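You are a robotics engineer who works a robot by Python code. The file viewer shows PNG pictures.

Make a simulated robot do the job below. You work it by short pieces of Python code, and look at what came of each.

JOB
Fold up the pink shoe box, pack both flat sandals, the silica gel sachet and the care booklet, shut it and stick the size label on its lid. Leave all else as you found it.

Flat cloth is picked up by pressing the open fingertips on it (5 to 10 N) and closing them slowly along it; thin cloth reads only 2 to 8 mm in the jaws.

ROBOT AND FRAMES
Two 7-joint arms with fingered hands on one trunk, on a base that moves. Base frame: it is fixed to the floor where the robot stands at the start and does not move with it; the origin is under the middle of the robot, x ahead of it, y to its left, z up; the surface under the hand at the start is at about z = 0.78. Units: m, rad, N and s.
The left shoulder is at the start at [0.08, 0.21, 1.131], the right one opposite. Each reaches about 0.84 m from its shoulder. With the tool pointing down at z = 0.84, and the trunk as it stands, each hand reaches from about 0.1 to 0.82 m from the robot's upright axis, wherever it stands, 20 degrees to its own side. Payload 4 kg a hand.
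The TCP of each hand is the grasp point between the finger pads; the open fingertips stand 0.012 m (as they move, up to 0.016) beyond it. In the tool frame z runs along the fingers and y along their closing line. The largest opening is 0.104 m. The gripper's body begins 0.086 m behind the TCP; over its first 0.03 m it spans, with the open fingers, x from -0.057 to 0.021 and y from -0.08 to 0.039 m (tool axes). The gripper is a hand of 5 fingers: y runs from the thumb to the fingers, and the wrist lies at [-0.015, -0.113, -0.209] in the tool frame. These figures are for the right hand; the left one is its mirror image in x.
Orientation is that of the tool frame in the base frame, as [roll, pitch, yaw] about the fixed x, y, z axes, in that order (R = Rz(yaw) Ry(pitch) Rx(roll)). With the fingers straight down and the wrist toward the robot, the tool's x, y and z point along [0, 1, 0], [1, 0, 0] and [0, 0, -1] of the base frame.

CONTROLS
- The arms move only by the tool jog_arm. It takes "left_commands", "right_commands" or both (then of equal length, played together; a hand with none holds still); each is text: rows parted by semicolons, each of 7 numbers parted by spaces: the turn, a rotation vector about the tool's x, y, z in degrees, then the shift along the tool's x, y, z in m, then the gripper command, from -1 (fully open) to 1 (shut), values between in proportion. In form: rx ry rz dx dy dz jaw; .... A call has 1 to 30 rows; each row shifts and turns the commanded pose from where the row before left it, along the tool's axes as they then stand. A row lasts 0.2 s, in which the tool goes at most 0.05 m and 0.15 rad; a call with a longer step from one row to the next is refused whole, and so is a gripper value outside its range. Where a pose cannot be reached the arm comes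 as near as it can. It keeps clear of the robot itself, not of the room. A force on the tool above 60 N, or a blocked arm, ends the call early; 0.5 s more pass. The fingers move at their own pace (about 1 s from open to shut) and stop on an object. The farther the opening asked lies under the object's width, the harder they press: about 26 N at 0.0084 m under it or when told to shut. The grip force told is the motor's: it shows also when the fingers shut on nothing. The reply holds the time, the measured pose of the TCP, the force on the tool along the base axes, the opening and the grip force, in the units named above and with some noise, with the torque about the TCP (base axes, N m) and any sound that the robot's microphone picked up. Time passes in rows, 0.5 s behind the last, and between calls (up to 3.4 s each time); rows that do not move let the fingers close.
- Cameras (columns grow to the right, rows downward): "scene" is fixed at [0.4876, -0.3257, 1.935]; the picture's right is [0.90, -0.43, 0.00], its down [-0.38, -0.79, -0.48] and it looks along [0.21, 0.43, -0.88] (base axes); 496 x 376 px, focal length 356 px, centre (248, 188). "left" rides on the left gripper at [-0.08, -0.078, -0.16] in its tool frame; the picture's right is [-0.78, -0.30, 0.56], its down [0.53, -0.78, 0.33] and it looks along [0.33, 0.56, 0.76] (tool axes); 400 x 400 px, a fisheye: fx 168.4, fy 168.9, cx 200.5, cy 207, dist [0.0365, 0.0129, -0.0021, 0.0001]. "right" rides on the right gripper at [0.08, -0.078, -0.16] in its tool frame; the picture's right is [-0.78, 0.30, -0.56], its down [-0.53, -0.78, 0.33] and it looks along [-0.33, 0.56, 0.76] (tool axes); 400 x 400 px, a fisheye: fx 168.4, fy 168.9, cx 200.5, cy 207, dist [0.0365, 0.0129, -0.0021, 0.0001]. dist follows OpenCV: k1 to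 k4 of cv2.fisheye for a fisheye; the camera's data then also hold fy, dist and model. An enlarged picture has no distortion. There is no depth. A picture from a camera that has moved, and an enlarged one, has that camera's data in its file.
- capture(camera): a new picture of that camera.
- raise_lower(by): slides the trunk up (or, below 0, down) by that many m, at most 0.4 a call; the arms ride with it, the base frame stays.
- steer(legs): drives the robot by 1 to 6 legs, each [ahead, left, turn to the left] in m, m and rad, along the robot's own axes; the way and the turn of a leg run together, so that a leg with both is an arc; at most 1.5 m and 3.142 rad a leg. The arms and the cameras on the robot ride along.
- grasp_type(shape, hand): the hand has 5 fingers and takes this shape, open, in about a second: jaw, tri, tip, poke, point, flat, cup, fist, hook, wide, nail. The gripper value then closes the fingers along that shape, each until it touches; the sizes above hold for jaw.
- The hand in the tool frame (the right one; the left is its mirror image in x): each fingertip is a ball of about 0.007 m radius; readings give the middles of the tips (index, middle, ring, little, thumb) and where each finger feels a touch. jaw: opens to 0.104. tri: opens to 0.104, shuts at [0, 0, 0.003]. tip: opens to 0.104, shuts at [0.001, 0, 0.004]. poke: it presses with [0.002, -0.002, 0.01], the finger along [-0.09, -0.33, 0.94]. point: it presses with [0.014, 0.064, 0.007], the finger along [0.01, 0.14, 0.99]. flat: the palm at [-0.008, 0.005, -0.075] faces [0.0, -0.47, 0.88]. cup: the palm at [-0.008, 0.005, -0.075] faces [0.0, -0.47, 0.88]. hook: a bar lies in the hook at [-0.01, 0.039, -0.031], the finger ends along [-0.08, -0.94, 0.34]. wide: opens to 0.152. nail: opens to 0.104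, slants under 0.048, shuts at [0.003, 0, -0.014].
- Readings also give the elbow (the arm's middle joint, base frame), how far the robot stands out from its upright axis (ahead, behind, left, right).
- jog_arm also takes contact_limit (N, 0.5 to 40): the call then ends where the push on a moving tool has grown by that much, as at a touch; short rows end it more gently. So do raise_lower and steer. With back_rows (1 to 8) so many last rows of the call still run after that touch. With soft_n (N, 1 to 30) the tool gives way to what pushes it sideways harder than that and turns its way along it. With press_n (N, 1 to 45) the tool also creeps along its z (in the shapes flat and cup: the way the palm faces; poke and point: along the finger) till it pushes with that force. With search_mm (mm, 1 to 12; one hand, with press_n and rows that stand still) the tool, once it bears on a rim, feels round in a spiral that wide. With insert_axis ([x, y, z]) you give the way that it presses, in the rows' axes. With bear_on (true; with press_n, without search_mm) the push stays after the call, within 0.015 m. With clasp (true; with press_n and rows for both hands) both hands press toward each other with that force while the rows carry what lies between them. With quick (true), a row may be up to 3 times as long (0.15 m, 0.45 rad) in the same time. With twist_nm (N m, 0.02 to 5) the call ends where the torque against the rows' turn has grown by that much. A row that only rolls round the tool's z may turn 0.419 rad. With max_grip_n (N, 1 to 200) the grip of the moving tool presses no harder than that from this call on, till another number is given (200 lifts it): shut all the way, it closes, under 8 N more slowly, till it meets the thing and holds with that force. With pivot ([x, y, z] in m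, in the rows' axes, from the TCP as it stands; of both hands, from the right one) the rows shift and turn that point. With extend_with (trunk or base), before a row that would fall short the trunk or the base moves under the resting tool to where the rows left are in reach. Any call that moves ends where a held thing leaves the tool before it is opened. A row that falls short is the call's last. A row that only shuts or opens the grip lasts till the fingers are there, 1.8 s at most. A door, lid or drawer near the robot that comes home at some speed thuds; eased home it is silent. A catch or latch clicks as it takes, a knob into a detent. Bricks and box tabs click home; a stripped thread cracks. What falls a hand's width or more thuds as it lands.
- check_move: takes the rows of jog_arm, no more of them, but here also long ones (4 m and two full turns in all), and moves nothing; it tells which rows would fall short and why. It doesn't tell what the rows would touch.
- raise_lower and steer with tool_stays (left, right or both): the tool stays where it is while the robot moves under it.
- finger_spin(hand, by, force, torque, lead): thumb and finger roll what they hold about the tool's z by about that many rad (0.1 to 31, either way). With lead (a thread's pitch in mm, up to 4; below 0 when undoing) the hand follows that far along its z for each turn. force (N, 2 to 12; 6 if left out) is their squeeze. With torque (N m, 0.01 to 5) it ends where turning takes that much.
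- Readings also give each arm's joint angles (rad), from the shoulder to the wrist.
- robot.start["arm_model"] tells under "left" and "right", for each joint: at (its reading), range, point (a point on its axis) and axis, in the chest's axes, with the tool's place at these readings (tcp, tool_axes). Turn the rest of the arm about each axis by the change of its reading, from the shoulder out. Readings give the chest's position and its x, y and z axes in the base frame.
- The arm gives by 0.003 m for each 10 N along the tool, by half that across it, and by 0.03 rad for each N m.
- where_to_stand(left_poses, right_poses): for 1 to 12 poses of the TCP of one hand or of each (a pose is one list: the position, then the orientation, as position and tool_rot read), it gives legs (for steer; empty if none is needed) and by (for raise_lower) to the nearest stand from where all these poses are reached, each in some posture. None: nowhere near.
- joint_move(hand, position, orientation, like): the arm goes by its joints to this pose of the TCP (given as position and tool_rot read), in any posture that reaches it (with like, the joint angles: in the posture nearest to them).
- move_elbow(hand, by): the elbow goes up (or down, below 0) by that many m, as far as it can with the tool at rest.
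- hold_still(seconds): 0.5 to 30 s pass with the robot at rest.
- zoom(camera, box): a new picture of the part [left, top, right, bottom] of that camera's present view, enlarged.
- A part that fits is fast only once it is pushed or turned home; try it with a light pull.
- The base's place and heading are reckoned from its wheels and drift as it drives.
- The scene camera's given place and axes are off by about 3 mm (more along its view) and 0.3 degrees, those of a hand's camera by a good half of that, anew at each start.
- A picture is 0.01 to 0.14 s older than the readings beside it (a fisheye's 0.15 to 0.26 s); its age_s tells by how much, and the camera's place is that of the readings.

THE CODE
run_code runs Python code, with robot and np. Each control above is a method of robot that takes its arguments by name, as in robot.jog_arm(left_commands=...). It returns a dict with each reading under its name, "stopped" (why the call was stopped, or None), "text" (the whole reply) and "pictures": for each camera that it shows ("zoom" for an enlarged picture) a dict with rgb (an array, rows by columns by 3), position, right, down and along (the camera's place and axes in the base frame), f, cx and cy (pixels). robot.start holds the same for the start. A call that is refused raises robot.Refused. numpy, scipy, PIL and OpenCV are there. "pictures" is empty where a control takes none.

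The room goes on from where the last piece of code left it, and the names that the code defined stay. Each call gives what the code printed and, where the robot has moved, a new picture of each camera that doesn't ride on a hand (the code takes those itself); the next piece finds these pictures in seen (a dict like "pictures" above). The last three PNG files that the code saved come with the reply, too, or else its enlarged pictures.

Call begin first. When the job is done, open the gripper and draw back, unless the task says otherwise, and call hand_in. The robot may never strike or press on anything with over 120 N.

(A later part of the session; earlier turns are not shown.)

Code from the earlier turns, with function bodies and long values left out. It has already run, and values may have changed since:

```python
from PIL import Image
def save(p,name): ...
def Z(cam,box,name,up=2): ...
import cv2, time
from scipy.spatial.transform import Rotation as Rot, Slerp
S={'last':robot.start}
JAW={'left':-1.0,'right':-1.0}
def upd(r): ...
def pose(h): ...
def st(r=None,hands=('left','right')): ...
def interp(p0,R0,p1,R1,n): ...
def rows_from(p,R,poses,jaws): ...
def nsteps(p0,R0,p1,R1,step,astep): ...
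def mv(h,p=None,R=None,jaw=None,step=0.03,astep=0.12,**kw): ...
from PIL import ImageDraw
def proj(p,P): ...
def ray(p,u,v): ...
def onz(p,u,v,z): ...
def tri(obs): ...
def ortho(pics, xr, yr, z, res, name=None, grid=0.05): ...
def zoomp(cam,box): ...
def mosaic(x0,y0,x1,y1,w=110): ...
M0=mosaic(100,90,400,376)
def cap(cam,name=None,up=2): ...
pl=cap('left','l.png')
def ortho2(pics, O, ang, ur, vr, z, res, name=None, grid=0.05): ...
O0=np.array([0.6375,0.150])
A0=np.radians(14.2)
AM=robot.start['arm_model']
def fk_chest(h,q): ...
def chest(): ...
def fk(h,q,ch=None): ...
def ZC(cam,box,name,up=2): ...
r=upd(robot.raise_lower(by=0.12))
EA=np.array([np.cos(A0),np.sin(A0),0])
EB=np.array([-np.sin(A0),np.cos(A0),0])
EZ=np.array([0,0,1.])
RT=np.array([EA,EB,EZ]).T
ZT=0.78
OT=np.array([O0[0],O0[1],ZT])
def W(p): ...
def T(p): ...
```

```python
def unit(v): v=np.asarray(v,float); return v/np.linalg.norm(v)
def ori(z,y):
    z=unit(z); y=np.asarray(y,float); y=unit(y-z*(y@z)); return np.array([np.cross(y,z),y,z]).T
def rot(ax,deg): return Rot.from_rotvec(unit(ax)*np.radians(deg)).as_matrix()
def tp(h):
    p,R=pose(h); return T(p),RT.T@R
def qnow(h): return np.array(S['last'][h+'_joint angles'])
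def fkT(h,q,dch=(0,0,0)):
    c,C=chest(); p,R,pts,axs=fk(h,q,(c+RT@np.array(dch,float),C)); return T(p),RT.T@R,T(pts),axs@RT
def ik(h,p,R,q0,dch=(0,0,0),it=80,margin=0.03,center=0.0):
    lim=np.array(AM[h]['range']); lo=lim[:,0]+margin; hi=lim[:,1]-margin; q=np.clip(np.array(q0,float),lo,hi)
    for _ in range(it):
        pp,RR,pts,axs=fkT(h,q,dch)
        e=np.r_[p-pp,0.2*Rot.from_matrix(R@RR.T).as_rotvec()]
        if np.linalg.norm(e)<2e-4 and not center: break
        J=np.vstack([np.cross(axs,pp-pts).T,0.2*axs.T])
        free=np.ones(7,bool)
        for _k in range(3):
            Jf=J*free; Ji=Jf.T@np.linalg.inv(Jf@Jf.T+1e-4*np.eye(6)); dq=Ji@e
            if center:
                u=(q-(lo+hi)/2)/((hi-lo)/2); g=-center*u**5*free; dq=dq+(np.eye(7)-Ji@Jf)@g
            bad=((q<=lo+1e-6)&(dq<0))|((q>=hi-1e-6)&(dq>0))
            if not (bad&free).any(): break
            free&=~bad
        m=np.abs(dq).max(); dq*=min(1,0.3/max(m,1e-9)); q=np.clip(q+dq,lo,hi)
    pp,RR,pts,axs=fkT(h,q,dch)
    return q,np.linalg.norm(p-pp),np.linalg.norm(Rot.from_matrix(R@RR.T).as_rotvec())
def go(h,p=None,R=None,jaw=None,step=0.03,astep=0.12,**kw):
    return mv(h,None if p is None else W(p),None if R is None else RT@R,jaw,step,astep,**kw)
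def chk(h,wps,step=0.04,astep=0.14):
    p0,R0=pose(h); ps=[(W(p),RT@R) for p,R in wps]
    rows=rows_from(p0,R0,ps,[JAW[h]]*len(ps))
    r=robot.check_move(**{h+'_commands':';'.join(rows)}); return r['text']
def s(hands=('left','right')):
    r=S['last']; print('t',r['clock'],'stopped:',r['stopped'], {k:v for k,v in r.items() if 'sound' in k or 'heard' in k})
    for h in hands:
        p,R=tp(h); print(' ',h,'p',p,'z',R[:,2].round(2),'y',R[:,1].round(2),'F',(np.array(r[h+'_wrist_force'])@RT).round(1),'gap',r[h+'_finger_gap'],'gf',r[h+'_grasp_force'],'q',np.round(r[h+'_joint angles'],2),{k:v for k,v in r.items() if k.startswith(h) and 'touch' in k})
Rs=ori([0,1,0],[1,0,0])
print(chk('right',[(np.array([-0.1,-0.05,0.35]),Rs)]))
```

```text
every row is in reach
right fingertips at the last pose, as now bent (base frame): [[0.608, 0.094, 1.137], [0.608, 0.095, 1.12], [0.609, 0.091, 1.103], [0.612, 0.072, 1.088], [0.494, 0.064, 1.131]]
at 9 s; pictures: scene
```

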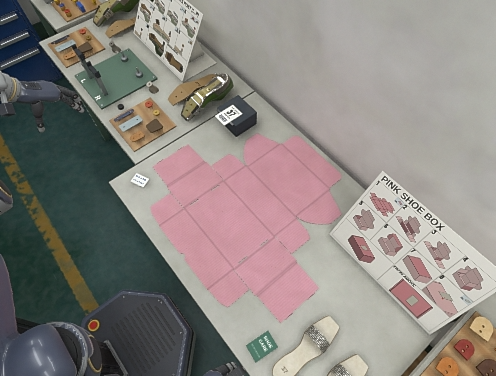

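```python
SC=robot.start['pictures']['scene']
camT=T(SC['position']); print(camT)
pt=np.array([-0.08,-0.05,0.35]); xd=unit(camT-pt)
zd=np.array([0,1,0.]); zd=unit(zd-xd*(zd@xd)); yd=np.cross(zd,xd)
Rs=np.array([xd,yd,zd]).T
print(chk('right',[(pt,Rs)]))
r=go('right',pt,Rs); s()
def zoomT(P,w=83,cam='scene'):
    uv=proj(SC,W(P)); h=w*376/496
    u=np.clip(uv[0]-w/2,0,496-w); v=np.clip(uv[1]-h/2,0,376-h)
    return zoomp('scene',[u,v,u+w,v+h])
def sideview(h,pic,x=0.0,res=0.0006):
    p,R=pose(h); ys=np.arange(-0.14,0.13,res); zs=np.arange(-0.23,0.03,res)
    Zg,Yg=np.meshgrid(zs,ys,indexing='ij'); P=p+x*R[:,0]+Yg[...,None]*R[:,1]+Zg[...,None]*R[:,2]
    uv=proj(pic,P).astype(np.float32); im=cv2.remap(pic['rgb'],uv[...,0]-.5,uv[...,1]-.5,cv2.INTER_CUBIC)
    im=Image.fromarray(im); d=ImageDraw.Draw(im)
    for y in np.arange(-0.12,0.13,0.02):
        for z in np.arange(-0.22,0.03,0.02):
            u=(y+0.14)/res; v=(z+0.23)/res; d.ellipse([u-1,v-1,u+1,v+1],fill=(255,255,0) if abs(y)>1e-6 and abs(z)>1e-6 else (0,255,0))
    for t in S['last'][h+'_fingertips']:
        uv=proj(pic,p+R@np.array(t)); o,dd=ray(pic,*uv); k=((p+x*R[:,0]-o)@R[:,0])/(dd@R[:,0]); l=(o+k*dd-p)@R
        u=(l[1]+0.14)/res; v=(l[2]+0.23)/res; d.ellipse([u-2,v-2,u+2,v+2],fill=(255,0,0))
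    return np.array(im)
def jaw(h,j,n=1,**kw):
    JAW[h]=j; return upd(robot.jog_arm(**{h+'_commands':';'.join(['0 0 0 0 0 0 %.4f'%j]*n)},**kw))
def shape(h,sh):
    r=upd(robot.grasp_type(shape=sh,hand=h)); JAW[h]=-1.0; return r
SV={};TIPS={}
def rec(nm):
    p,R=tp('right'); pic=zoomT(p+R@np.array([0,0,-0.1]),150); SV[nm]=sideview('right',pic); TIPS[nm]=S['last']['right_fingertips']; print(nm,TIPS[nm],S['last']['right_finger_gap'])
rec('jaw-1'); jaw('right',0); rec('jaw0'); jaw('right',1); rec('jaw1')
shape('right','flat'); rec('flat'); shape('right','poke'); rec('poke'); shape('right','point'); rec('point')
shape('right','nail'); rec('nail-1'); jaw('right',0.3); rec('nail.3'); jaw('right',0.7); rec('nail.7'); jaw('right',1); rec('nail1')
shape('right','hook'); rec('hook'); shape('right','wide'); rec('wide')
k=list(SV)
Image.fromarray(np.vstack([np.hstack([SV[n] for n in k[0:3]]),np.hstack([SV[n] for n in k[3:6]])])).save('a.png')
Image.fromarray(np.vstack([np.hstack([SV[n] for n in k[6:9]]),np.hstack([SV[n] for n in k[9:12]])])).save('b.png')
```

```text
[-0.262  -0.4244  1.155 ]
every row is in reach
right fingertips at the last pose, as now bent (base frame): [[0.625, 0.095, 1.15], [0.627, 0.104, 1.136], [0.63, 0.108, 1.119], [0.635, 0.098, 1.098], [0.515, 0.069, 1.119]]
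t 13.1 stopped: None {}
  left p [-0.2539  0.4174  0.3798] z [-0. -0. -1.] y [ 1.    0.01 -0.  ] F [-0.1  0.7 -0.2] gap 0.104 gf 0.0 q [-1.52 -1.16  2.52  2.07  1.43 -1.95  0.15] {}
  right p [-0.0799 -0.0466  0.3514] z [-0.09  0.91  0.4 ] y [0.98 0.   0.22] F [ 0.1 -0.3  0. ] gap 0.1036 gf 0.0 q [ 0.88  0.23 -0.92  1.54  2.26 -0.92 -0.15] {}
jaw-1 [[0.0063, 0.0579, 0.0034], [-0.011, 0.0593, 0.0043], [-0.028, 0.0589, 0.0], [-0.0427, 0.0567, -0.0181], [-0.0001, -0.0593, 0.0019]] 0.1036
jaw0 [[0.0057, 0.0327, 0.0041], [-0.0109, 0.0333, 0.0037], [-0.0262, 0.034, 0.0], [-0.0416, 0.0356, -0.0122], [-0.0001, -0.0342, 0.0033]] 0.0514
jaw1 [[0.0082, 0.003, 0.0039], [-0.0108, 0.0018, 0.0024], [-0.0269, 0.0045, 0.0009], [-0.0428, 0.0062, -0.0119], [0.0005, -0.002, 0.002]] 0.0
flat [[0.0131, 0.0935, -0.0228], [-0.0114, 0.1002, -0.0131], [-0.0332, 0.0945, -0.0201], [-0.0557, 0.0715, -0.03], [0.0432, 0.0557, -0.0441]] 0.0961
poke [[0.001, 0.0071, 0.0052], [-0.0092, -0.0029, -0.0451], [-0.0248, -0.0072, -0.0484], [-0.0371, -0.0082, -0.0564], [0.0097, 0.0007, -0.0386]] 0.0
point [[0.0144, 0.0662, -0.0015], [-0.0096, -0.0084, -0.0532], [-0.0251, -0.0111, -0.0571], [-0.0381, -0.011, -0.0618], [0.0179, 0.033, -0.0269]] 0.0
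nail-1 [[0.0013, 0.0587, 0.002], [-0.0086, -0.0034, -0.0481], [-0.0252, -0.0073, -0.0569], [-0.0379, -0.0097, -0.0619], [0.0025, -0.0527, 0.0041]] 0.0932
nail.3 [[0.0017, 0.0257, -0.0142], [-0.0096, -0.0038, -0.047], [-0.0258, -0.0074, -0.0558], [-0.036, -0.0083, -0.0621], [0.0013, -0.0259, -0.015]] 0.0358
nail.7 [[0.0029, 0.0151, -0.0141], [-0.0096, -0.0038, -0.047], [-0.0258, -0.0074, -0.0558], [-0.0369, -0.0076, -0.062], [0.0024, -0.0162, -0.0147]] 0.0166
nail1 [[0.0035, 0.0044, -0.0129], [-0.0091, -0.004, -0.0477], [-0.0258, -0.0074, -0.0558], [-0.0369, -0.0076, -0.062], [0.0026, -0.0076, -0.0147]] 0.0002
hook [[0.0082, 0.0344, -0.0154], [-0.0109, 0.0392, -0.0088], [-0.0284, 0.0321, -0.015], [-0.0462, 0.0242, -0.0295], [0.0489, 0.0488, -0.0415]] 0.04
wide [[0.0058, 0.0809, -0.0139], [-0.0108, 0.0757, -0.0106], [-0.0277, 0.0778, -0.0147], [-0.0463, 0.0725, -0.032], [0.0054, -0.0795, -0.0108]] 0.1274
at 30 s; pictures: scene, a.png, b.png
```

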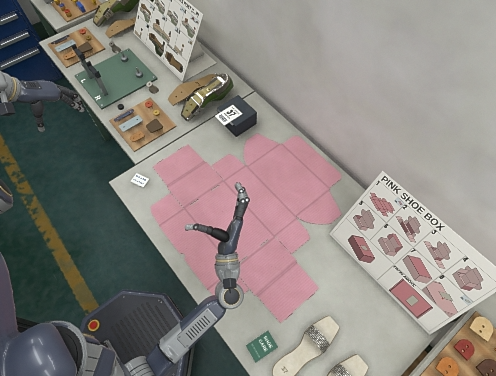

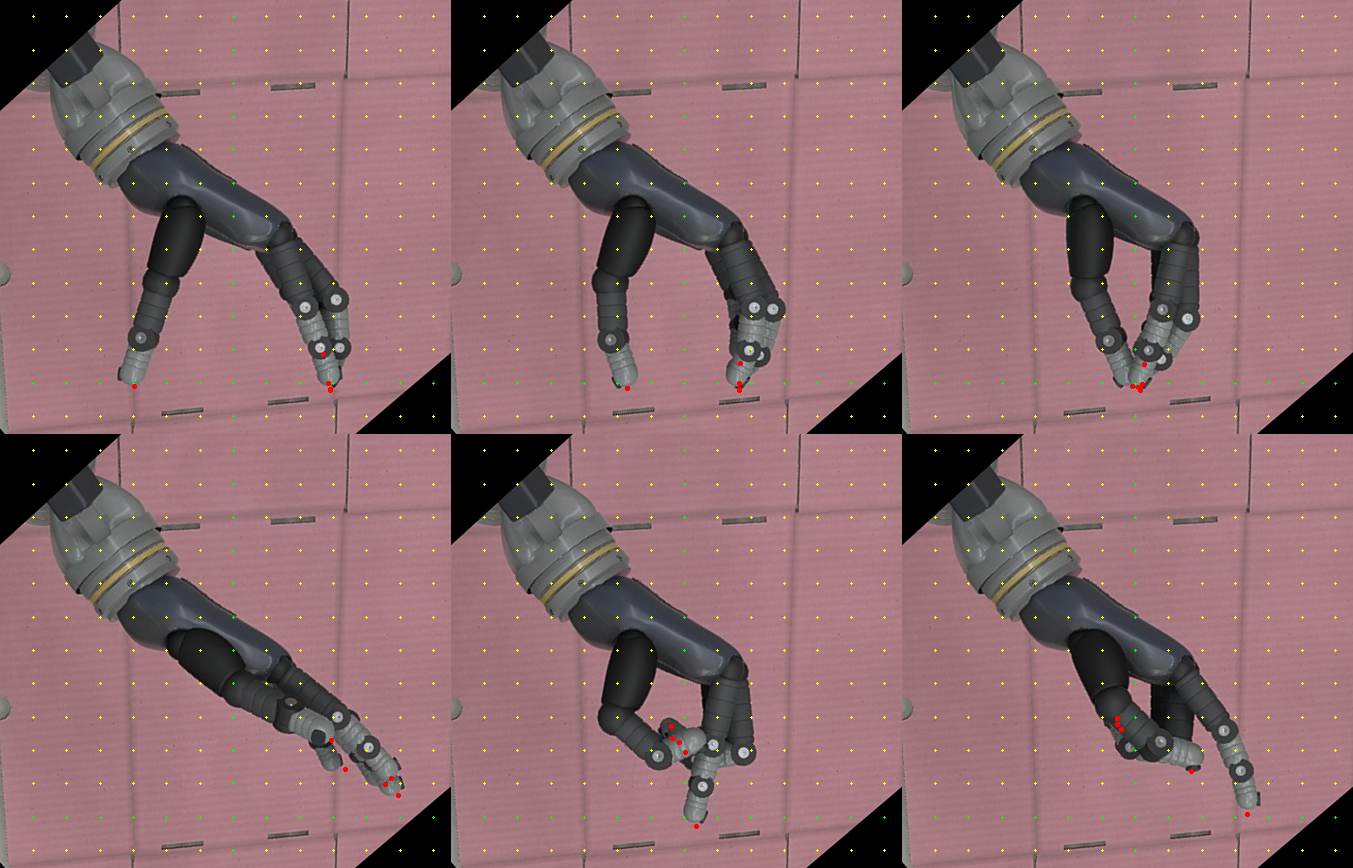

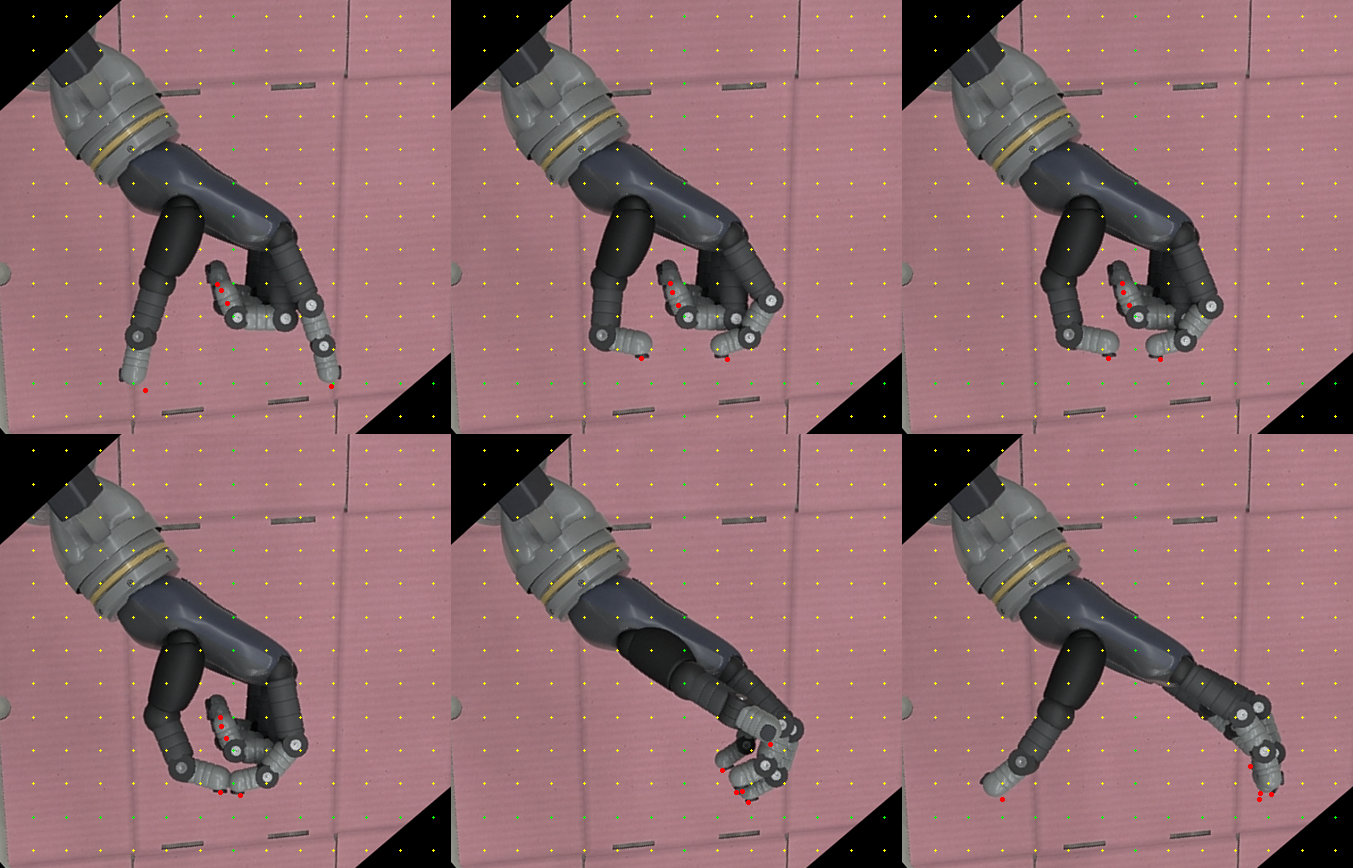

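```python
shape('right','jaw')
Rd=ori([0,0,-1],[1,0,0])
def Rdn(yaw=0,tilt=0):
    # yaw: direction of tool y from +a; tilt>0: fingers lean toward tool y (wrist lower)
    y=np.array([np.cos(np.radians(yaw)),np.sin(np.radians(yaw)),0]); t=np.radians(tilt)
    return ori(-EZ*np.cos(t)+y*np.sin(t), y*np.cos(t)+EZ*np.sin(t))
print(chk('right',[(np.array([-0.08,-0.12,0.14]),Rdn(20))]))
go('right',[-0.08,-0.12,0.14],Rdn(20))
print(chk('left',[(np.array([-0.08,0.2,0.14]),Rdn(-20))]))
go('left',[-0.08,0.2,0.14],Rdn(-20)); s()
def handzoom(h,P,w=110):
    p=robot.capture(camera=h)['pictures'][h]; uv=proj(p,W(P))
    u=np.clip(uv[0]-w/2,0,400-w); v=np.clip(uv[1]-w/2,0,400-w)
    return zoomp(h,[u,v,u+w,v+w])
def orthoT(pics,ar,br,z,res,name=None,grid=0.05): return ortho2(pics,OT[:2],A0,ar,br,OT[2]+z,res,name,grid)
HR=[handzoom('right',[a,b,0],120) for a,b in[(0,-0.14),(0,0.14),(0.15,0),(-0.15,0),(0,0)]]
HL=[handzoom('left',[a,b,0],120) for a,b in[(0,-0.14),(0,0.14),(0.15,0),(-0.15,0),(0,0)]]
o1=orthoT(HR,(-0.22,0.22),(-0.27,0.27),0.002,0.0005,'a.png')
o2=orthoT(HL,(-0.22,0.22),(-0.27,0.27),0.002,0.0005,'b.png')
o3=orthoT(M0,(-0.22,0.22),(-0.27,0.27),0.002,0.0005,'c.png')
```

```text
every row is in reach
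right fingertips at the last pose, as now bent (base frame): [[0.636, 0.05, 0.918], [0.647, 0.036, 0.917], [0.656, 0.023, 0.921], [0.663, 0.009, 0.94], [0.539, -0.021, 0.918]]
left hand would fall short: row 1 (row 1: joint 1 at its end (1 is at the shoulder); short by 0.073 m and 0.087 rad; another posture of the arm reaches the last pose; with extend_with the robot looks for a place from which the rows are in reach)
left fingertips at the last pose, as now bent (base frame): [[0.568, 0.31, 0.918], [0.571, 0.327, 0.917], [0.574, 0.344, 0.921], [0.572, 0.359, 0.94], [0.452, 0.328, 0.919]]
t 38.0 stopped: None {}
  left p [-0.1134  0.2409  0.1876] z [ 0. -0. -1.] y [ 0.96 -0.27  0.  ] F [-0.5 -0.2  0.7] gap 0.104 gf 0.0 q [-1.86 -1.08  1.58  2.01  0.87 -1.18  0.41] {}
  right p [-0.0804 -0.1228  0.1399] z [ 0.  0. -1.] y [0.94 0.34 0.  ] F [-1.  -0.4  0.3] gap 0.0954 gf 0.2 q [ 0.96  0.78 -1.46  1.86  0.56 -1.24  0.4 ] {}
at 48 s; pictures: scene, a.png, b.png, c.png
```

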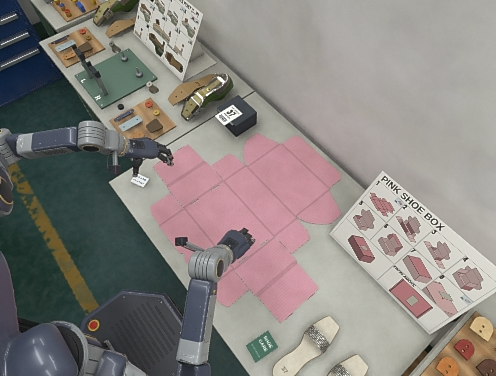

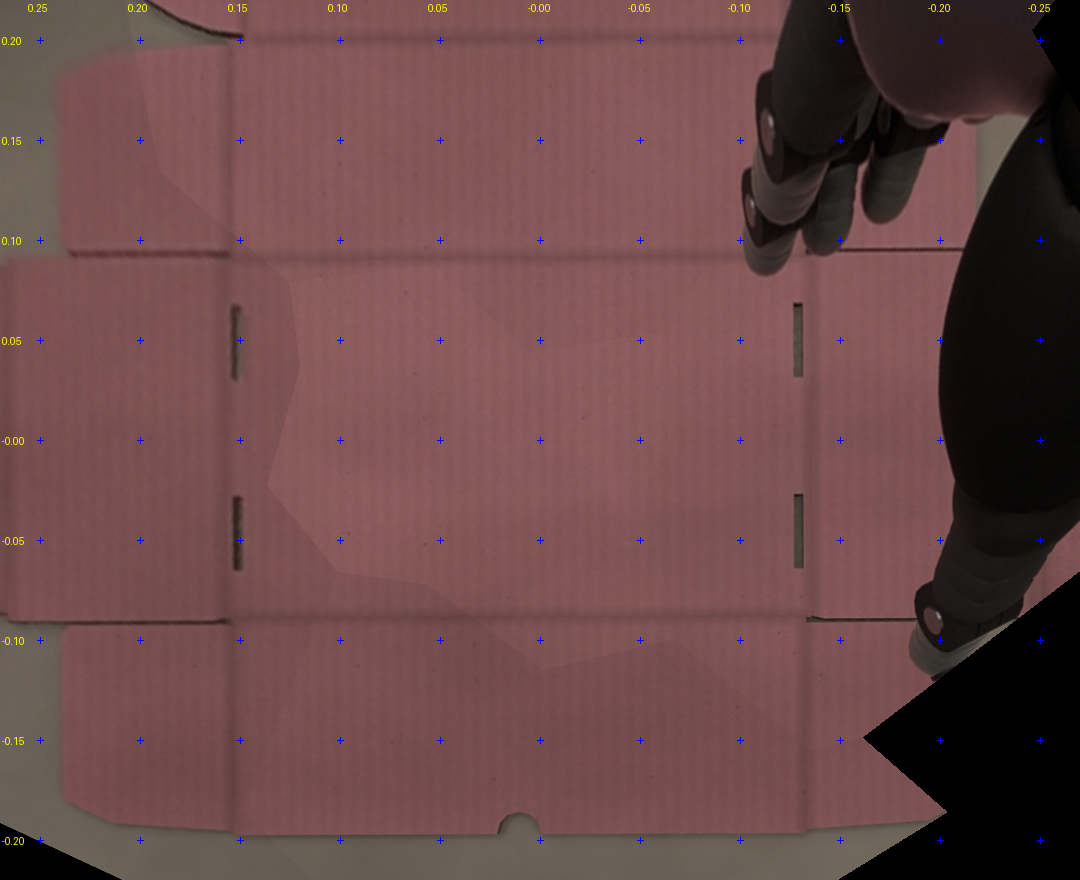

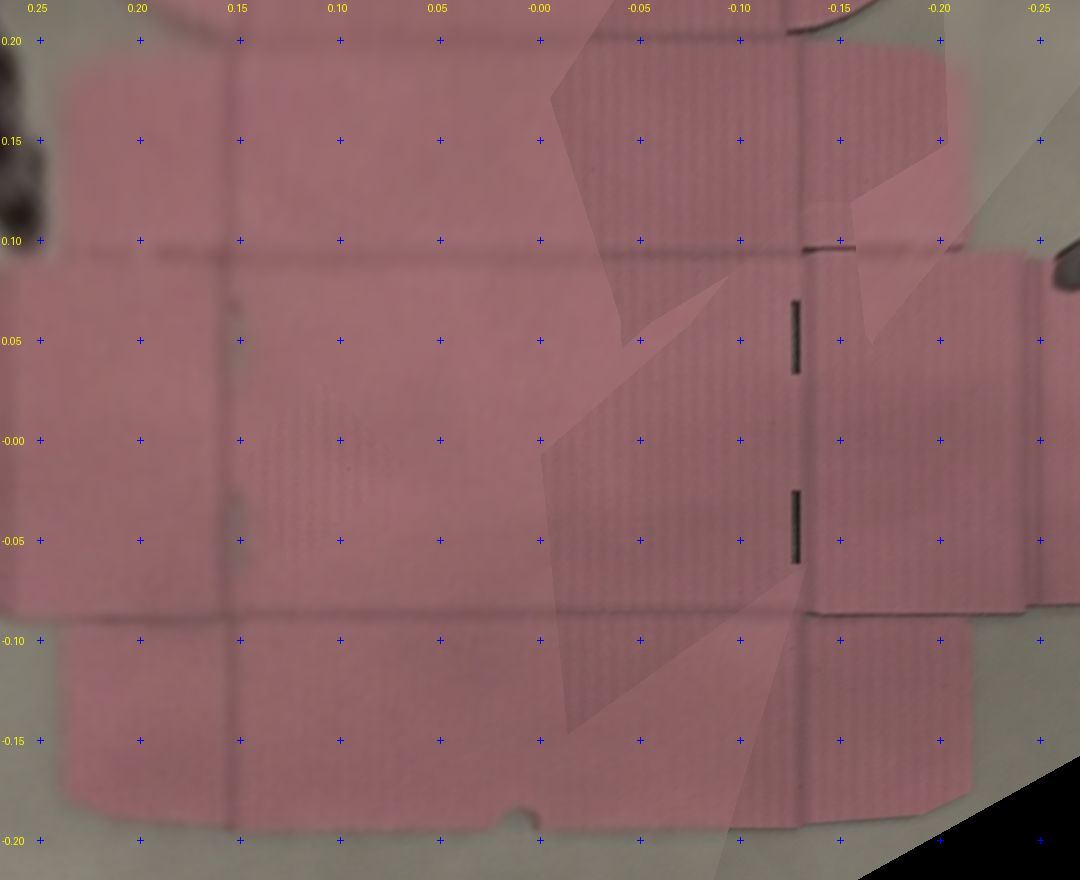

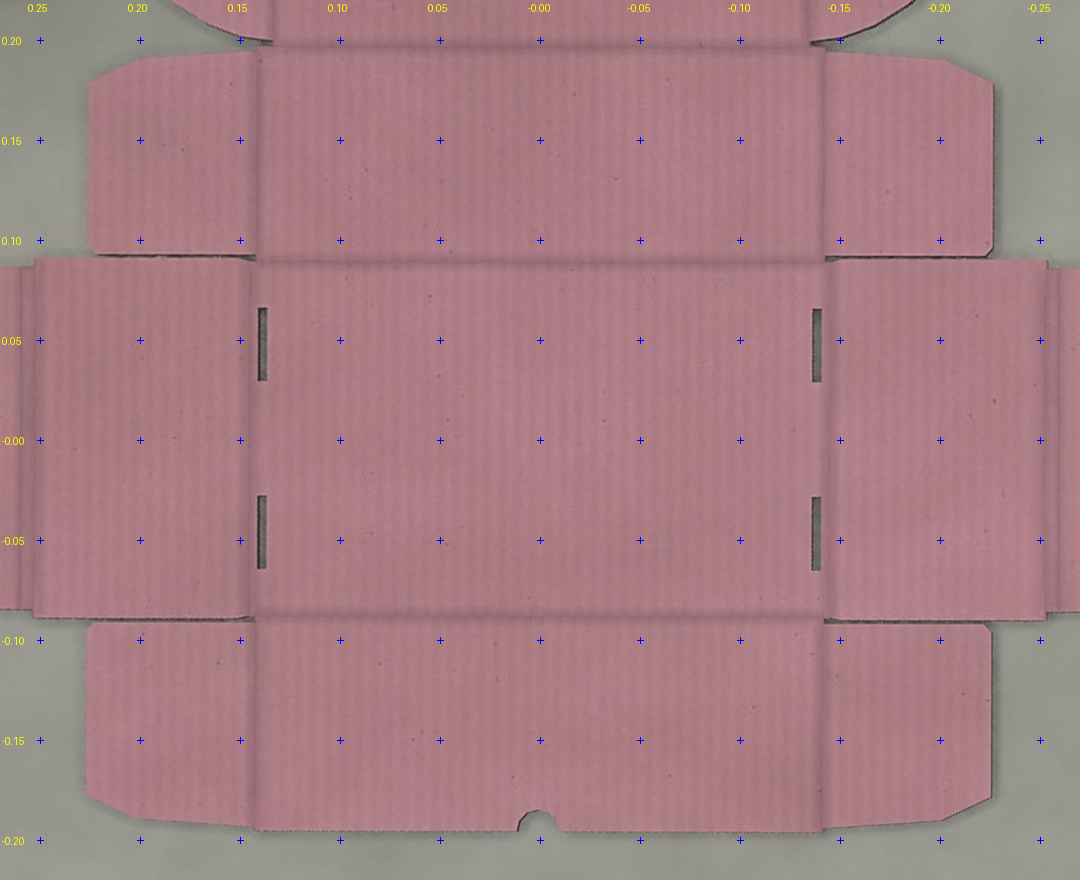

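```python
go('left',[-0.22,0.33,0.30],Rdn(-10)); s(['left'])
def jm(h,p,R,like=None):
    kw={} if like is None else {'like':[float(x) for x in like]}
    return upd(robot.joint_move(hand=h,position=[float(x) for x in W(p)],orientation=[float(x) for x in Rot.from_matrix(RT@R).as_euler('xyz')],**kw))
pt=np.array([-0.22,0.33,0.28]); q,e1,e2=ik('left',pt,Rdn(-10),[1.2,0.9,-1.0,1.9,1.0,-1.5,0.3]); print(q,e1,e2)
try:
    r=jm('left',pt,Rdn(-10),q); s()
except robot.Refused as e: print('refused',e)
```

```text
t 52.4 stopped: None {}
  left p [-0.2198  0.329   0.3012] z [-0. -0. -1.] y [ 0.98 -0.17 -0.  ] F [-0.4 -0.2  0.4] gap 0.104 gf 0.1 q [-1.5  -1.05  2.1   2.26  1.28 -1.65  0.19] {}
[ 1.5903  0.8521 -1.011   2.2614  1.1256 -1.7426  0.0789] 1.1331666311899314e-05 8.309981789176594e-05
refused it found no way there; nothing moved
at 53 s; pictures: scene
```

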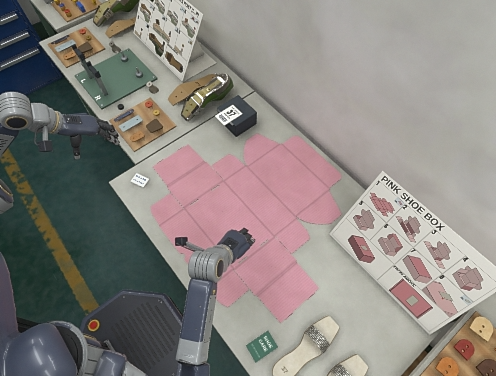

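```python
qA=qnow('left'); qB=np.array([-0.4,-0.15,0.8,2.0,1.2,-1.3,0.2]); qC=np.array([0.5,0.45,-0.2,1.9,1.1,-1.4,0.2]); qD=np.array([1.2,0.7,-0.8,2.1,1.1,-1.5,0.2])
for a,b in[(qA,qB),(qB,qC),(qC,qD)]:
    for t in(0,.5,1):
        p,R,pts,_=fkT('left',a+(b-a)*t); print(p,R[:,2].round(2),'elbow',pts[3],'wr',pts[5])
```

```text
[-0.224   0.3285  0.3026] [ 0.  0. -1.] elbow [-0.5302  0.4743  0.3137] wr [-0.3333  0.3629  0.5118]
[-0.2519  0.2537  0.1797] [-0.11 -0.6  -0.79] elbow [-0.6104  0.3484  0.2251] wr [-0.3419  0.3888  0.3544]
[-0.1594  0.1438  0.2154] [ 0.09 -0.9  -0.42] elbow [-0.5535  0.2303  0.1766] wr [-0.2926  0.3268  0.2908]
[-0.1594  0.1438  0.2154] [ 0.09 -0.9  -0.42] elbow [-0.5535  0.2303  0.1766] wr [-0.2926  0.3268  0.2908]
[-0.1044  0.1154  0.2926] [ 0.11 -0.92 -0.39] elbow [-0.4676  0.2165  0.1717] wr [-0.2355  0.3093  0.3389]
[-0.0671  0.1418  0.3394] [ 0.15 -0.79 -0.59] elbow [-0.397   0.279   0.1926] wr [-0.2002  0.3245  0.4155]
[-0.0671  0.1418  0.3394] [ 0.15 -0.79 -0.59] elbow [-0.397   0.279   0.1926] wr [-0.2002  0.3245  0.4155]
[-0.0852  0.1908  0.3464] [ 0.22 -0.61 -0.76] elbow [-0.4036  0.3392  0.21  ] wr [-0.2313  0.3439  0.4564]
[-0.1197  0.2443  0.3219] [ 0.2  -0.38 -0.9 ] elbow [-0.4419  0.3966  0.233 ] wr [-0.2667  0.3547  0.4738]
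at 53 s; pictures: none, as the robot has not moved
```

```python
go('right',[-0.12,-0.25,0.16],Rdn(20))
for qq in(qB,qC,qD):
    p,R,_,_=fkT('left',qq)
    try:
        r=jm('left',p,R,qq); s(['left'])
    except robot.Refused as e: print('refused',e); break
```

```text
t 59.8 stopped: None {}
  left p [-0.1595  0.142   0.2164] z [ 0.09 -0.9  -0.42] y [ 0.99  0.11 -0.01] F [-0.7 -1.2 -0.9] gap 0.104 gf 0.1 q [-1.17 -0.65  1.17  2.01  1.48 -0.76  0.35] {}
t 63.5 stopped: None {}
  left p [-0.0674  0.1391  0.3411] z [ 0.15 -0.79 -0.6 ] y [ 0.94 -0.07  0.33] F [-0.4 -0.1 -0.1] gap 0.104 gf 0.0 q [ 0.46  0.45 -0.15  1.92  1.08 -1.42  0.21] {}
t 66.2 stopped: None {}
  left p [-0.1196  0.2431  0.3202] z [ 0.2  -0.39 -0.9 ] y [ 0.95 -0.15  0.28] F [-0.6 -0.7  0. ] gap 0.104 gf 0.1 q [ 1.4   0.88 -1.06  2.11  1.22 -1.3   0.3 ] {}
at 66 s; pictures: scene
```

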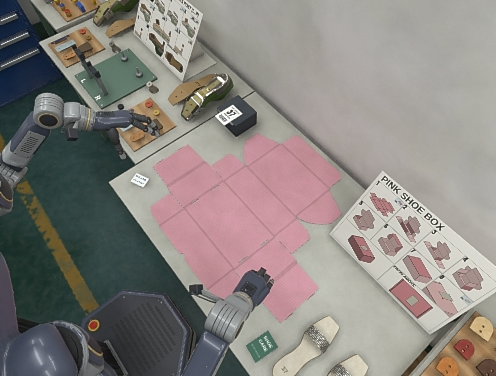

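```python
shape('right','poke')
def tips(h):
    p,R=tp(h); return p+np.array(S['last'][h+'_fingertips'])@R.T
def hold(t=0.5): return upd(robot.hold_still(seconds=t))
def F(h): return np.array(S['last'][h+'_wrist_force'])@RT
for (a,b) in[(-0.16,-0.29),(-0.03,-0.29),(0,-0.05)]:
    go('right',[a,b,0.035],Rdn(20))
    r=go('right',[a,b,-0.005],Rdn(20),step=0.003,contact_limit=2.0); s(['right']); 
    hold(0.5); print('tip',tips('right')[0],F('right'))
    if a<-0.1: print(r['text'])
    go('right',[a,b,0.035],Rdn(20))
```

```text
t 74.6 stopped: stopped in row 10 (right hand): the force on the tool changed by as much as was asked; the commanded pose now lies on the row's line, as far along as the tool got {}
  right p [-0.1578 -0.2904  0.0113] z [-0. -0. -1.] y [ 0.94  0.34 -0.  ] F [0.4 0.2 0.2] gap 0.0 gf 0.1 q [ 1.72  0.87 -2.02  1.69  0.89 -0.67 -0.16] {}
tip [-0.1576 -0.2875  0.0089] [ 0.2418 -0.2675 -0.2   ]
clock: 74.6
left_position: [0.4616, 0.3561, 1.1007]
left_tool_rot: [2.842, 0.345, 1.562]
left_wrist_force: [0.0, 0.6, 1.4]
left_moment: [-0.03, 0.0, 0.04]
left_finger_gap: 0.104
left_grasp_force: 0.0
left_shape: jaw
left_fingertips: [[-0.0066, 0.0575, 0.0024], [0.011, 0.0583, 0.0038], [0.0277, 0.0595, -0.0002], [0.0437, 0.0571, -0.0186], [-0.0001, -0.0602, 0.0017]]
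left_joint angles: [1.395, 0.878, -1.059, 2.112, 1.218, -1.3, 0.297]
left_elbow: [0.0708, 0.4646, 1.053]
right_position: [0.5557, -0.1702, 0.7913]
right_tool_rot: [-3.141, 0.001, 2.169]
right_wrist_force: [0.3, 0.3, 0.2]
right_moment: [0.01, -0.03, 0.01]
right_finger_gap: 0.0
right_grasp_force: 0.1
right_shape: poke
right_fingertips: [[0.002, 0.0002, 0.0033], [-0.0093, -0.0037, -0.0467], [-0.0252, -0.0074, -0.0551], [-0.0374, -0.0084, -0.0619], [0.0062, -0.0031, -0.041]]
right_joint angles: [1.719, 0.871, -2.021, 1.691, 0.888, -0.672, -0.157]
right_elbow: [0.2189, -0.3974, 1.0635]
right joints allow a turn about the tool's z of: [1.571, -3.142]
trunk travel left (down, up): [-0.625, 0.215]
robot x, y, heading: [0.0747, 0.021, 0.253]
stands out: [0.526, 0.27, 0.506, 0.511]
chest position: [0.0838, 0.0207, 1.2494]
chest axes: [[0.9683, 0.2498, -0.0015], [-0.2498, 0.9683, 0.0], [0.0015, 0.0003, 1.0]]
stopped in row 10 (right hand): the force on the tool changed by as much as was asked; the commanded pose now lies on the row's line, as far along as the tool got
t 80.3 stopped: stopped in row 9 (right hand): the force on the tool changed by as much as was asked; the commanded pose now lies on the row's line, as far along as the tool got {}
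  right p [-0.0327 -0.2904  0.0137] z [ 0.  0. -1.] y [0.94 0.34 0.  ] F [ 0.6 -0.8 -0.6] gap 0.0 gf 0.1 q [ 1.19  0.92 -1.69  1.3   1.05 -0.67 -0.16] {}
tip [-0.0322 -0.2877  0.0116] [-0.0245 -0.0969 -0.1   ]
t 85.9 stopped: stopped in row 9 (right hand): the force on the tool changed by as much as was asked; the commanded pose now lies on the row's line, as far along as the tool got {}
  right p [ 0.0021 -0.0487  0.0128] z [-0.01 -0.   -1.  ] y [ 0.94  0.34 -0.01] F [ 0.2 -0.1  0.3] gap 0.0 gf 0.0 q [ 0.49  0.83 -1.48  1.21  0.5  -0.82  0.57] {}
tip [-0.0001 -0.0457  0.0106] [-0.751   0.2932  0.3   ]
at 87 s; pictures: scene
```

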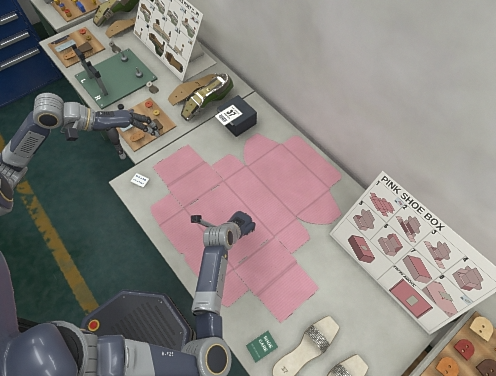

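```python
def avg(h,n=5):
    ps=[];fs=[];ts=[]
    for i in range(n):
        hold(0.5); ps.append(tp(h)[0]); fs.append(F(h)); ts.append(tips(h))
    return np.mean(ps,0),np.mean(fs,0),np.mean(ts,0),np.std(ps,0)
for (a,b) in[(-0.16,-0.29),(0,-0.05)]:
    go('right',[a,b,0.035],Rdn(20)); go('right',[a,b,0.014],Rdn(20),step=0.005)
    for k in range(7):
        r=upd(robot.jog_arm(right_commands='0 0 0 0 0 0.0012 -1'))
        p,f,t,sd=avg('right',2); print(p,f.round(1),t[0],{k:v for k,v in S['last'].items() if 'touch' in k})
        if f[2]>4: break
    go('right',[a,b,0.035],Rdn(20))
```

```text
[-0.1581 -0.2904  0.0145] [0.1 0.4 0.4] [-0.1593 -0.2883  0.0118] {}
[-0.159  -0.2905  0.0124] [ 0.3  0.1 -0.8] [-0.1602 -0.2884  0.0097] {}
[-0.1596 -0.2907  0.0122] [ 0.3  0.2 -0.2] [-0.1608 -0.2886  0.0095] {}
[-0.159 -0.289  0.01 ] [-0.1 -0.3  0.6] [-0.1605 -0.2868  0.0071] {'right_touch': [[0.0054, 0.0029, 0.0107], None, None, None, None]}
[-0.1582 -0.289   0.0109] [-1.2 -0.7  3.8] [-0.1594 -0.2873  0.0082] {'right_touch': [[0.0043, 0.0032, 0.0106], None, None, None, None]}
[-0.1584 -0.29    0.011 ] [-0.9 -1.2  5. ] [-0.1587 -0.2875  0.0088] {'right_touch': [[0.0054, 0.0036, 0.0112], None, None, None, None]}
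[-0.0008 -0.0497  0.0139] [-0.1  0.5  0.6] [-0.0015 -0.0482  0.0106] {'right_touch': [[0.0052, 0.0031, 0.0097], None, None, None, None]}
[-0.0023 -0.0508  0.0139] [ 0.2 -0.8  4.4] [-0.0036 -0.0493  0.0116] {'right_touch': [[0.0049, 0.0025, 0.0096], None, None, None, None]}
at 110 s; pictures: scene
```

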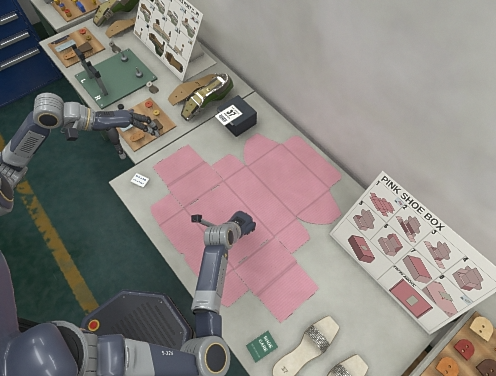

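```python
from scipy.optimize import least_squares
def o2p(u,v,z=0.002): return np.array([0.27-0*u+0,0,0])*0+np.array([0.22-v*0.0005,0.27-u*0.0005,z])
pairs=[((236,305),(262,308)),((236,379),(262,380)),((237,496),(262,496)),((237,570),(262,569)),((798,303),(817,309)),((798,376),(817,381)),((798,494),(816,497)),((798,568),(816,570)),((519,813),(539,810)),((243,36),(273,41))]
obsP=[];obsUV=[]
for a,b in pairs:
    P=W(o2p(*a)); c=np.array(HR[0]['position']); P=c+(P-c)*(c[2]-0.783)/(c[2]-P[2])
    obsP.append(P); obsUV.append(proj(SC,W(o2p(*b))))
Pt=W([-0.08,-0.047,0.351]); obsP+= [Pt]*2; obsUV+=[proj(SC,Pt+RT@(Rs@np.array([0,-0.001,-0.007])))]*2
obsP=np.array(obsP);obsUV=np.array(obsUV)
CAL=np.zeros(6)
def fixcam(p,x=None):
    x=CAL if x is None else x; q=dict(p); Rr=Rot.from_rotvec(x[3:]).as_matrix()
    q['position']=np.array(SC['position'])+x[:3]
    for k in('right','down','along'): q[k]=Rr@np.array(p[k])
    return q
f=lambda x: np.r_[((proj(fixcam(SC,x),obsP)-obsUV)/0.3).ravel(),x[:3]/0.008,x[3:]/0.008]
sol=least_squares(f,np.zeros(6)); CAL=sol.x; print(CAL,np.abs(sol.fun[:-6]).max()*0.3)
def szoom(P,w=83):
    uv=proj(fixcam(SC),W(P)); h=w*376/496
    u=np.clip(uv[0]-w/2,0,496-w); v=np.clip(uv[1]-h/2,0,376-h)
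    return fixcam(zoomp('scene',[u,v,u+w,v+h]))
def show(p,name,pts=(),lines=(),up=2):
    im=Image.fromarray(p['rgb']); im=im.resize((im.width*up,im.height*up),Image.LANCZOS); d=ImageDraw.Draw(im)
    for P in pts:
        u,v=proj(p,W(P))*up; d.ellipse([u-2,v-2,u+2,v+2],fill=(255,255,0))
    for L in lines:
        L=np.array(L); Q=np.concatenate([np.linspace(L[i],L[i+1],8) for i in range(len(L)-1)])
        uv=proj(p,W(Q))*up; d.line([tuple(x) for x in uv],fill=(0,255,255),width=1)
    if name: im.save(name)
    return im
go('right',[-0.14,-0.29,0.02],Rdn(60,25)); shape('left','poke'); go('left',[-0.12,0.27,0.03],Rdn(-60,25))
p,f_,t,sd=avg('right',3); show(szoom(p+[0,0,0.02]),'a.png',t)
p,f_,t,sd=avg('left',3); show(szoom(p+[0,0,0.02]),'b.png',t)
M0c=[fixcam(m) for m in M0]
o=orthoT(M0c,(-0.27,0.48),(-0.42,0.44),0.003,0.0007,'c.png')
```

```text
[ 0.0027 -0.0036  0.005   0.0084  0.0021  0.0071] 0.24570208316180242
at 119 s; pictures: scene, a.png, b.png, c.png
```

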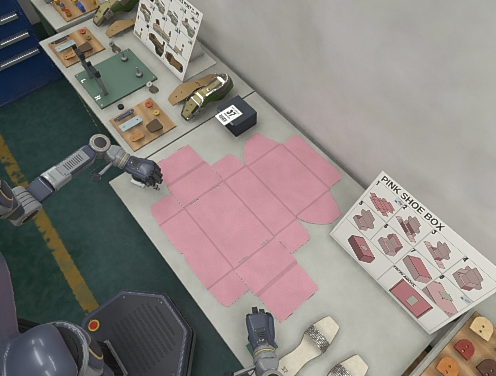

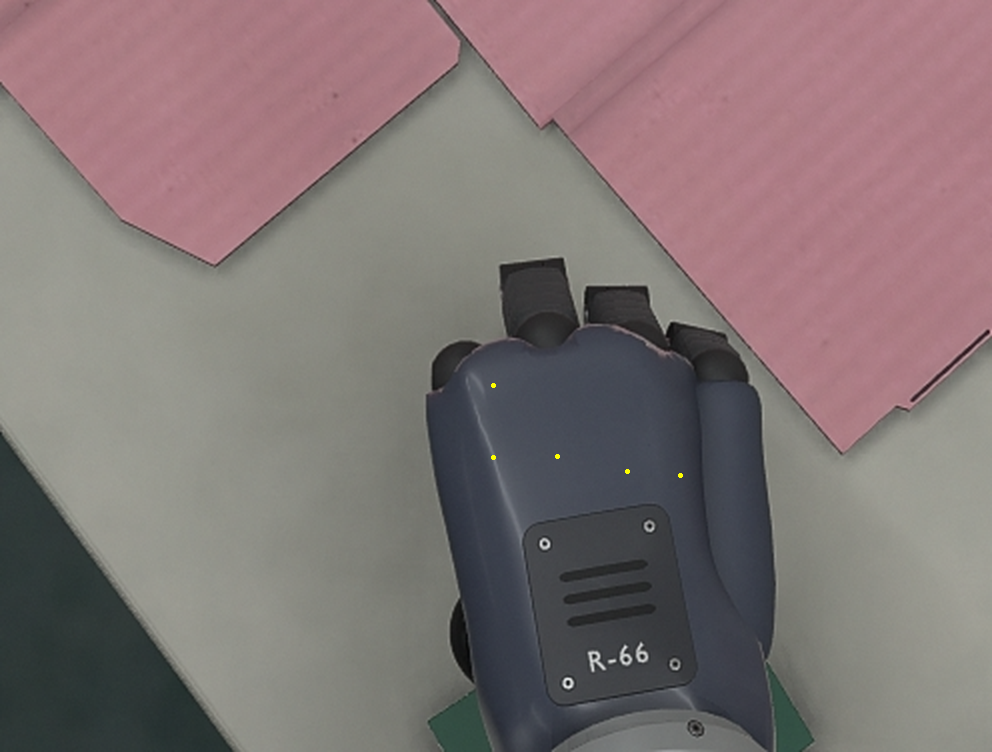

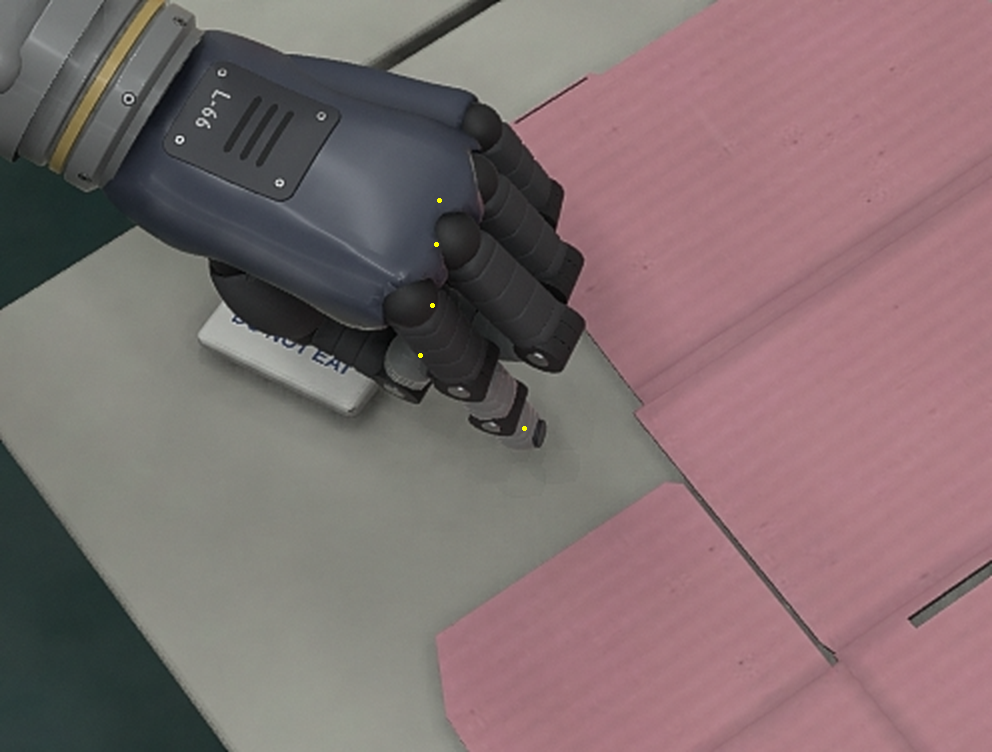

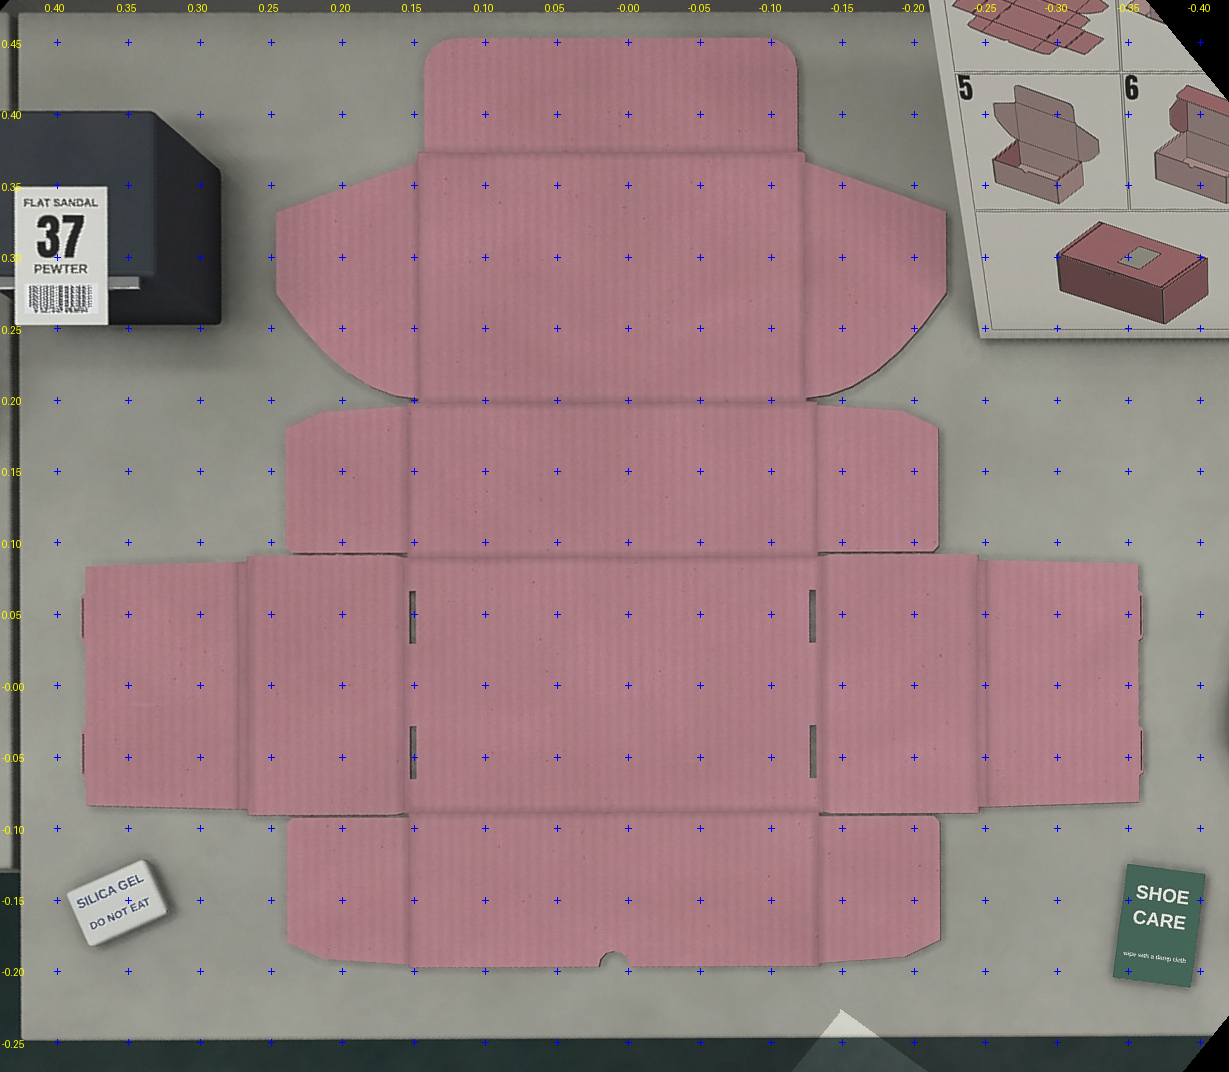

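```python
go('left',[-0.15,0.3,0.15],Rdn(-40,10))
go('right',[-0.14,-0.25,0.2],Rdn(60,25)); go('right',[-0.08,-0.05,0.35],Rs); shape('right','nail')
def sideview2(h,pic,yr=(-0.07,0.07),zr=(-0.06,0.02),x=0.0,res=0.00025):
    p,R=pose(h); ys=np.arange(*yr,res); zs=np.arange(*zr,res)
    Zg,Yg=np.meshgrid(zs,ys,indexing='ij'); P=p+x*R[:,0]+Yg[...,None]*R[:,1]+Zg[...,None]*R[:,2]
    uv=proj(pic,P).astype(np.float32); im=cv2.remap(pic['rgb'],uv[...,0]-.5,uv[...,1]-.5,cv2.INTER_CUBIC)
    im=Image.fromarray(np.clip((im/255.)**0.6*255,0,255).astype(np.uint8)); d=ImageDraw.Draw(im)
    for y in np.arange(-0.12,0.13,0.01):
        for z in np.arange(-0.22,0.03,0.01):
            u=(y-yr[0])/res; v=(z-zr[0])/res; d.ellipse([u-1,v-1,u+1,v+1],fill=(255,255,0) if abs(y)>1e-6 and abs(z)>1e-6 else (0,255,0))
    for t in S['last'][h+'_fingertips']:
        u=(t[1]-yr[0])/res; v=(t[2]-zr[0])/res; d.ellipse([u-2,v-2,u+2,v+2],fill=(255,0,0))
    return np.array(im)
ims=[]
for j in(-0.6,-0.3,-0.1,0.1,0.5,1.0):
    jaw('right',j); hold(0.5); p,R=tp('right'); ims.append(sideview2('right',szoom(p+R@[0,0,-0.02]))); print(j,S['last']['right_finger_gap'],S['last']['right_fingertips'][0],S['last']['right_fingertips'][4])
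Image.fromarray(np.vstack([np.hstack(ims[0:2]),np.hstack(ims[2:4]),np.hstack(ims[4:6])])).save('a.png')
```

```text
-0.6 0.081 [-0.0001, 0.0486, 0.0034] [0.0002, -0.05, 0.0036]
-0.3 0.0665 [0.0, 0.0411, 0.0014] [-0.0015, -0.0406, 0.0003]
-0.1 0.0572 [0.0004, 0.0353, -0.0073] [-0.0003, -0.0359, -0.0081]
0.1 0.0462 [0.0015, 0.0301, -0.0139] [0.0003, -0.0314, -0.0134]
0.5 0.0272 [0.0022, 0.0211, -0.0137] [0.0017, -0.0214, -0.0148]
1.0 0.0 [0.0045, 0.0033, -0.0139] [0.0025, -0.0059, -0.0154]
at 138 s; pictures: scene, a.png
```

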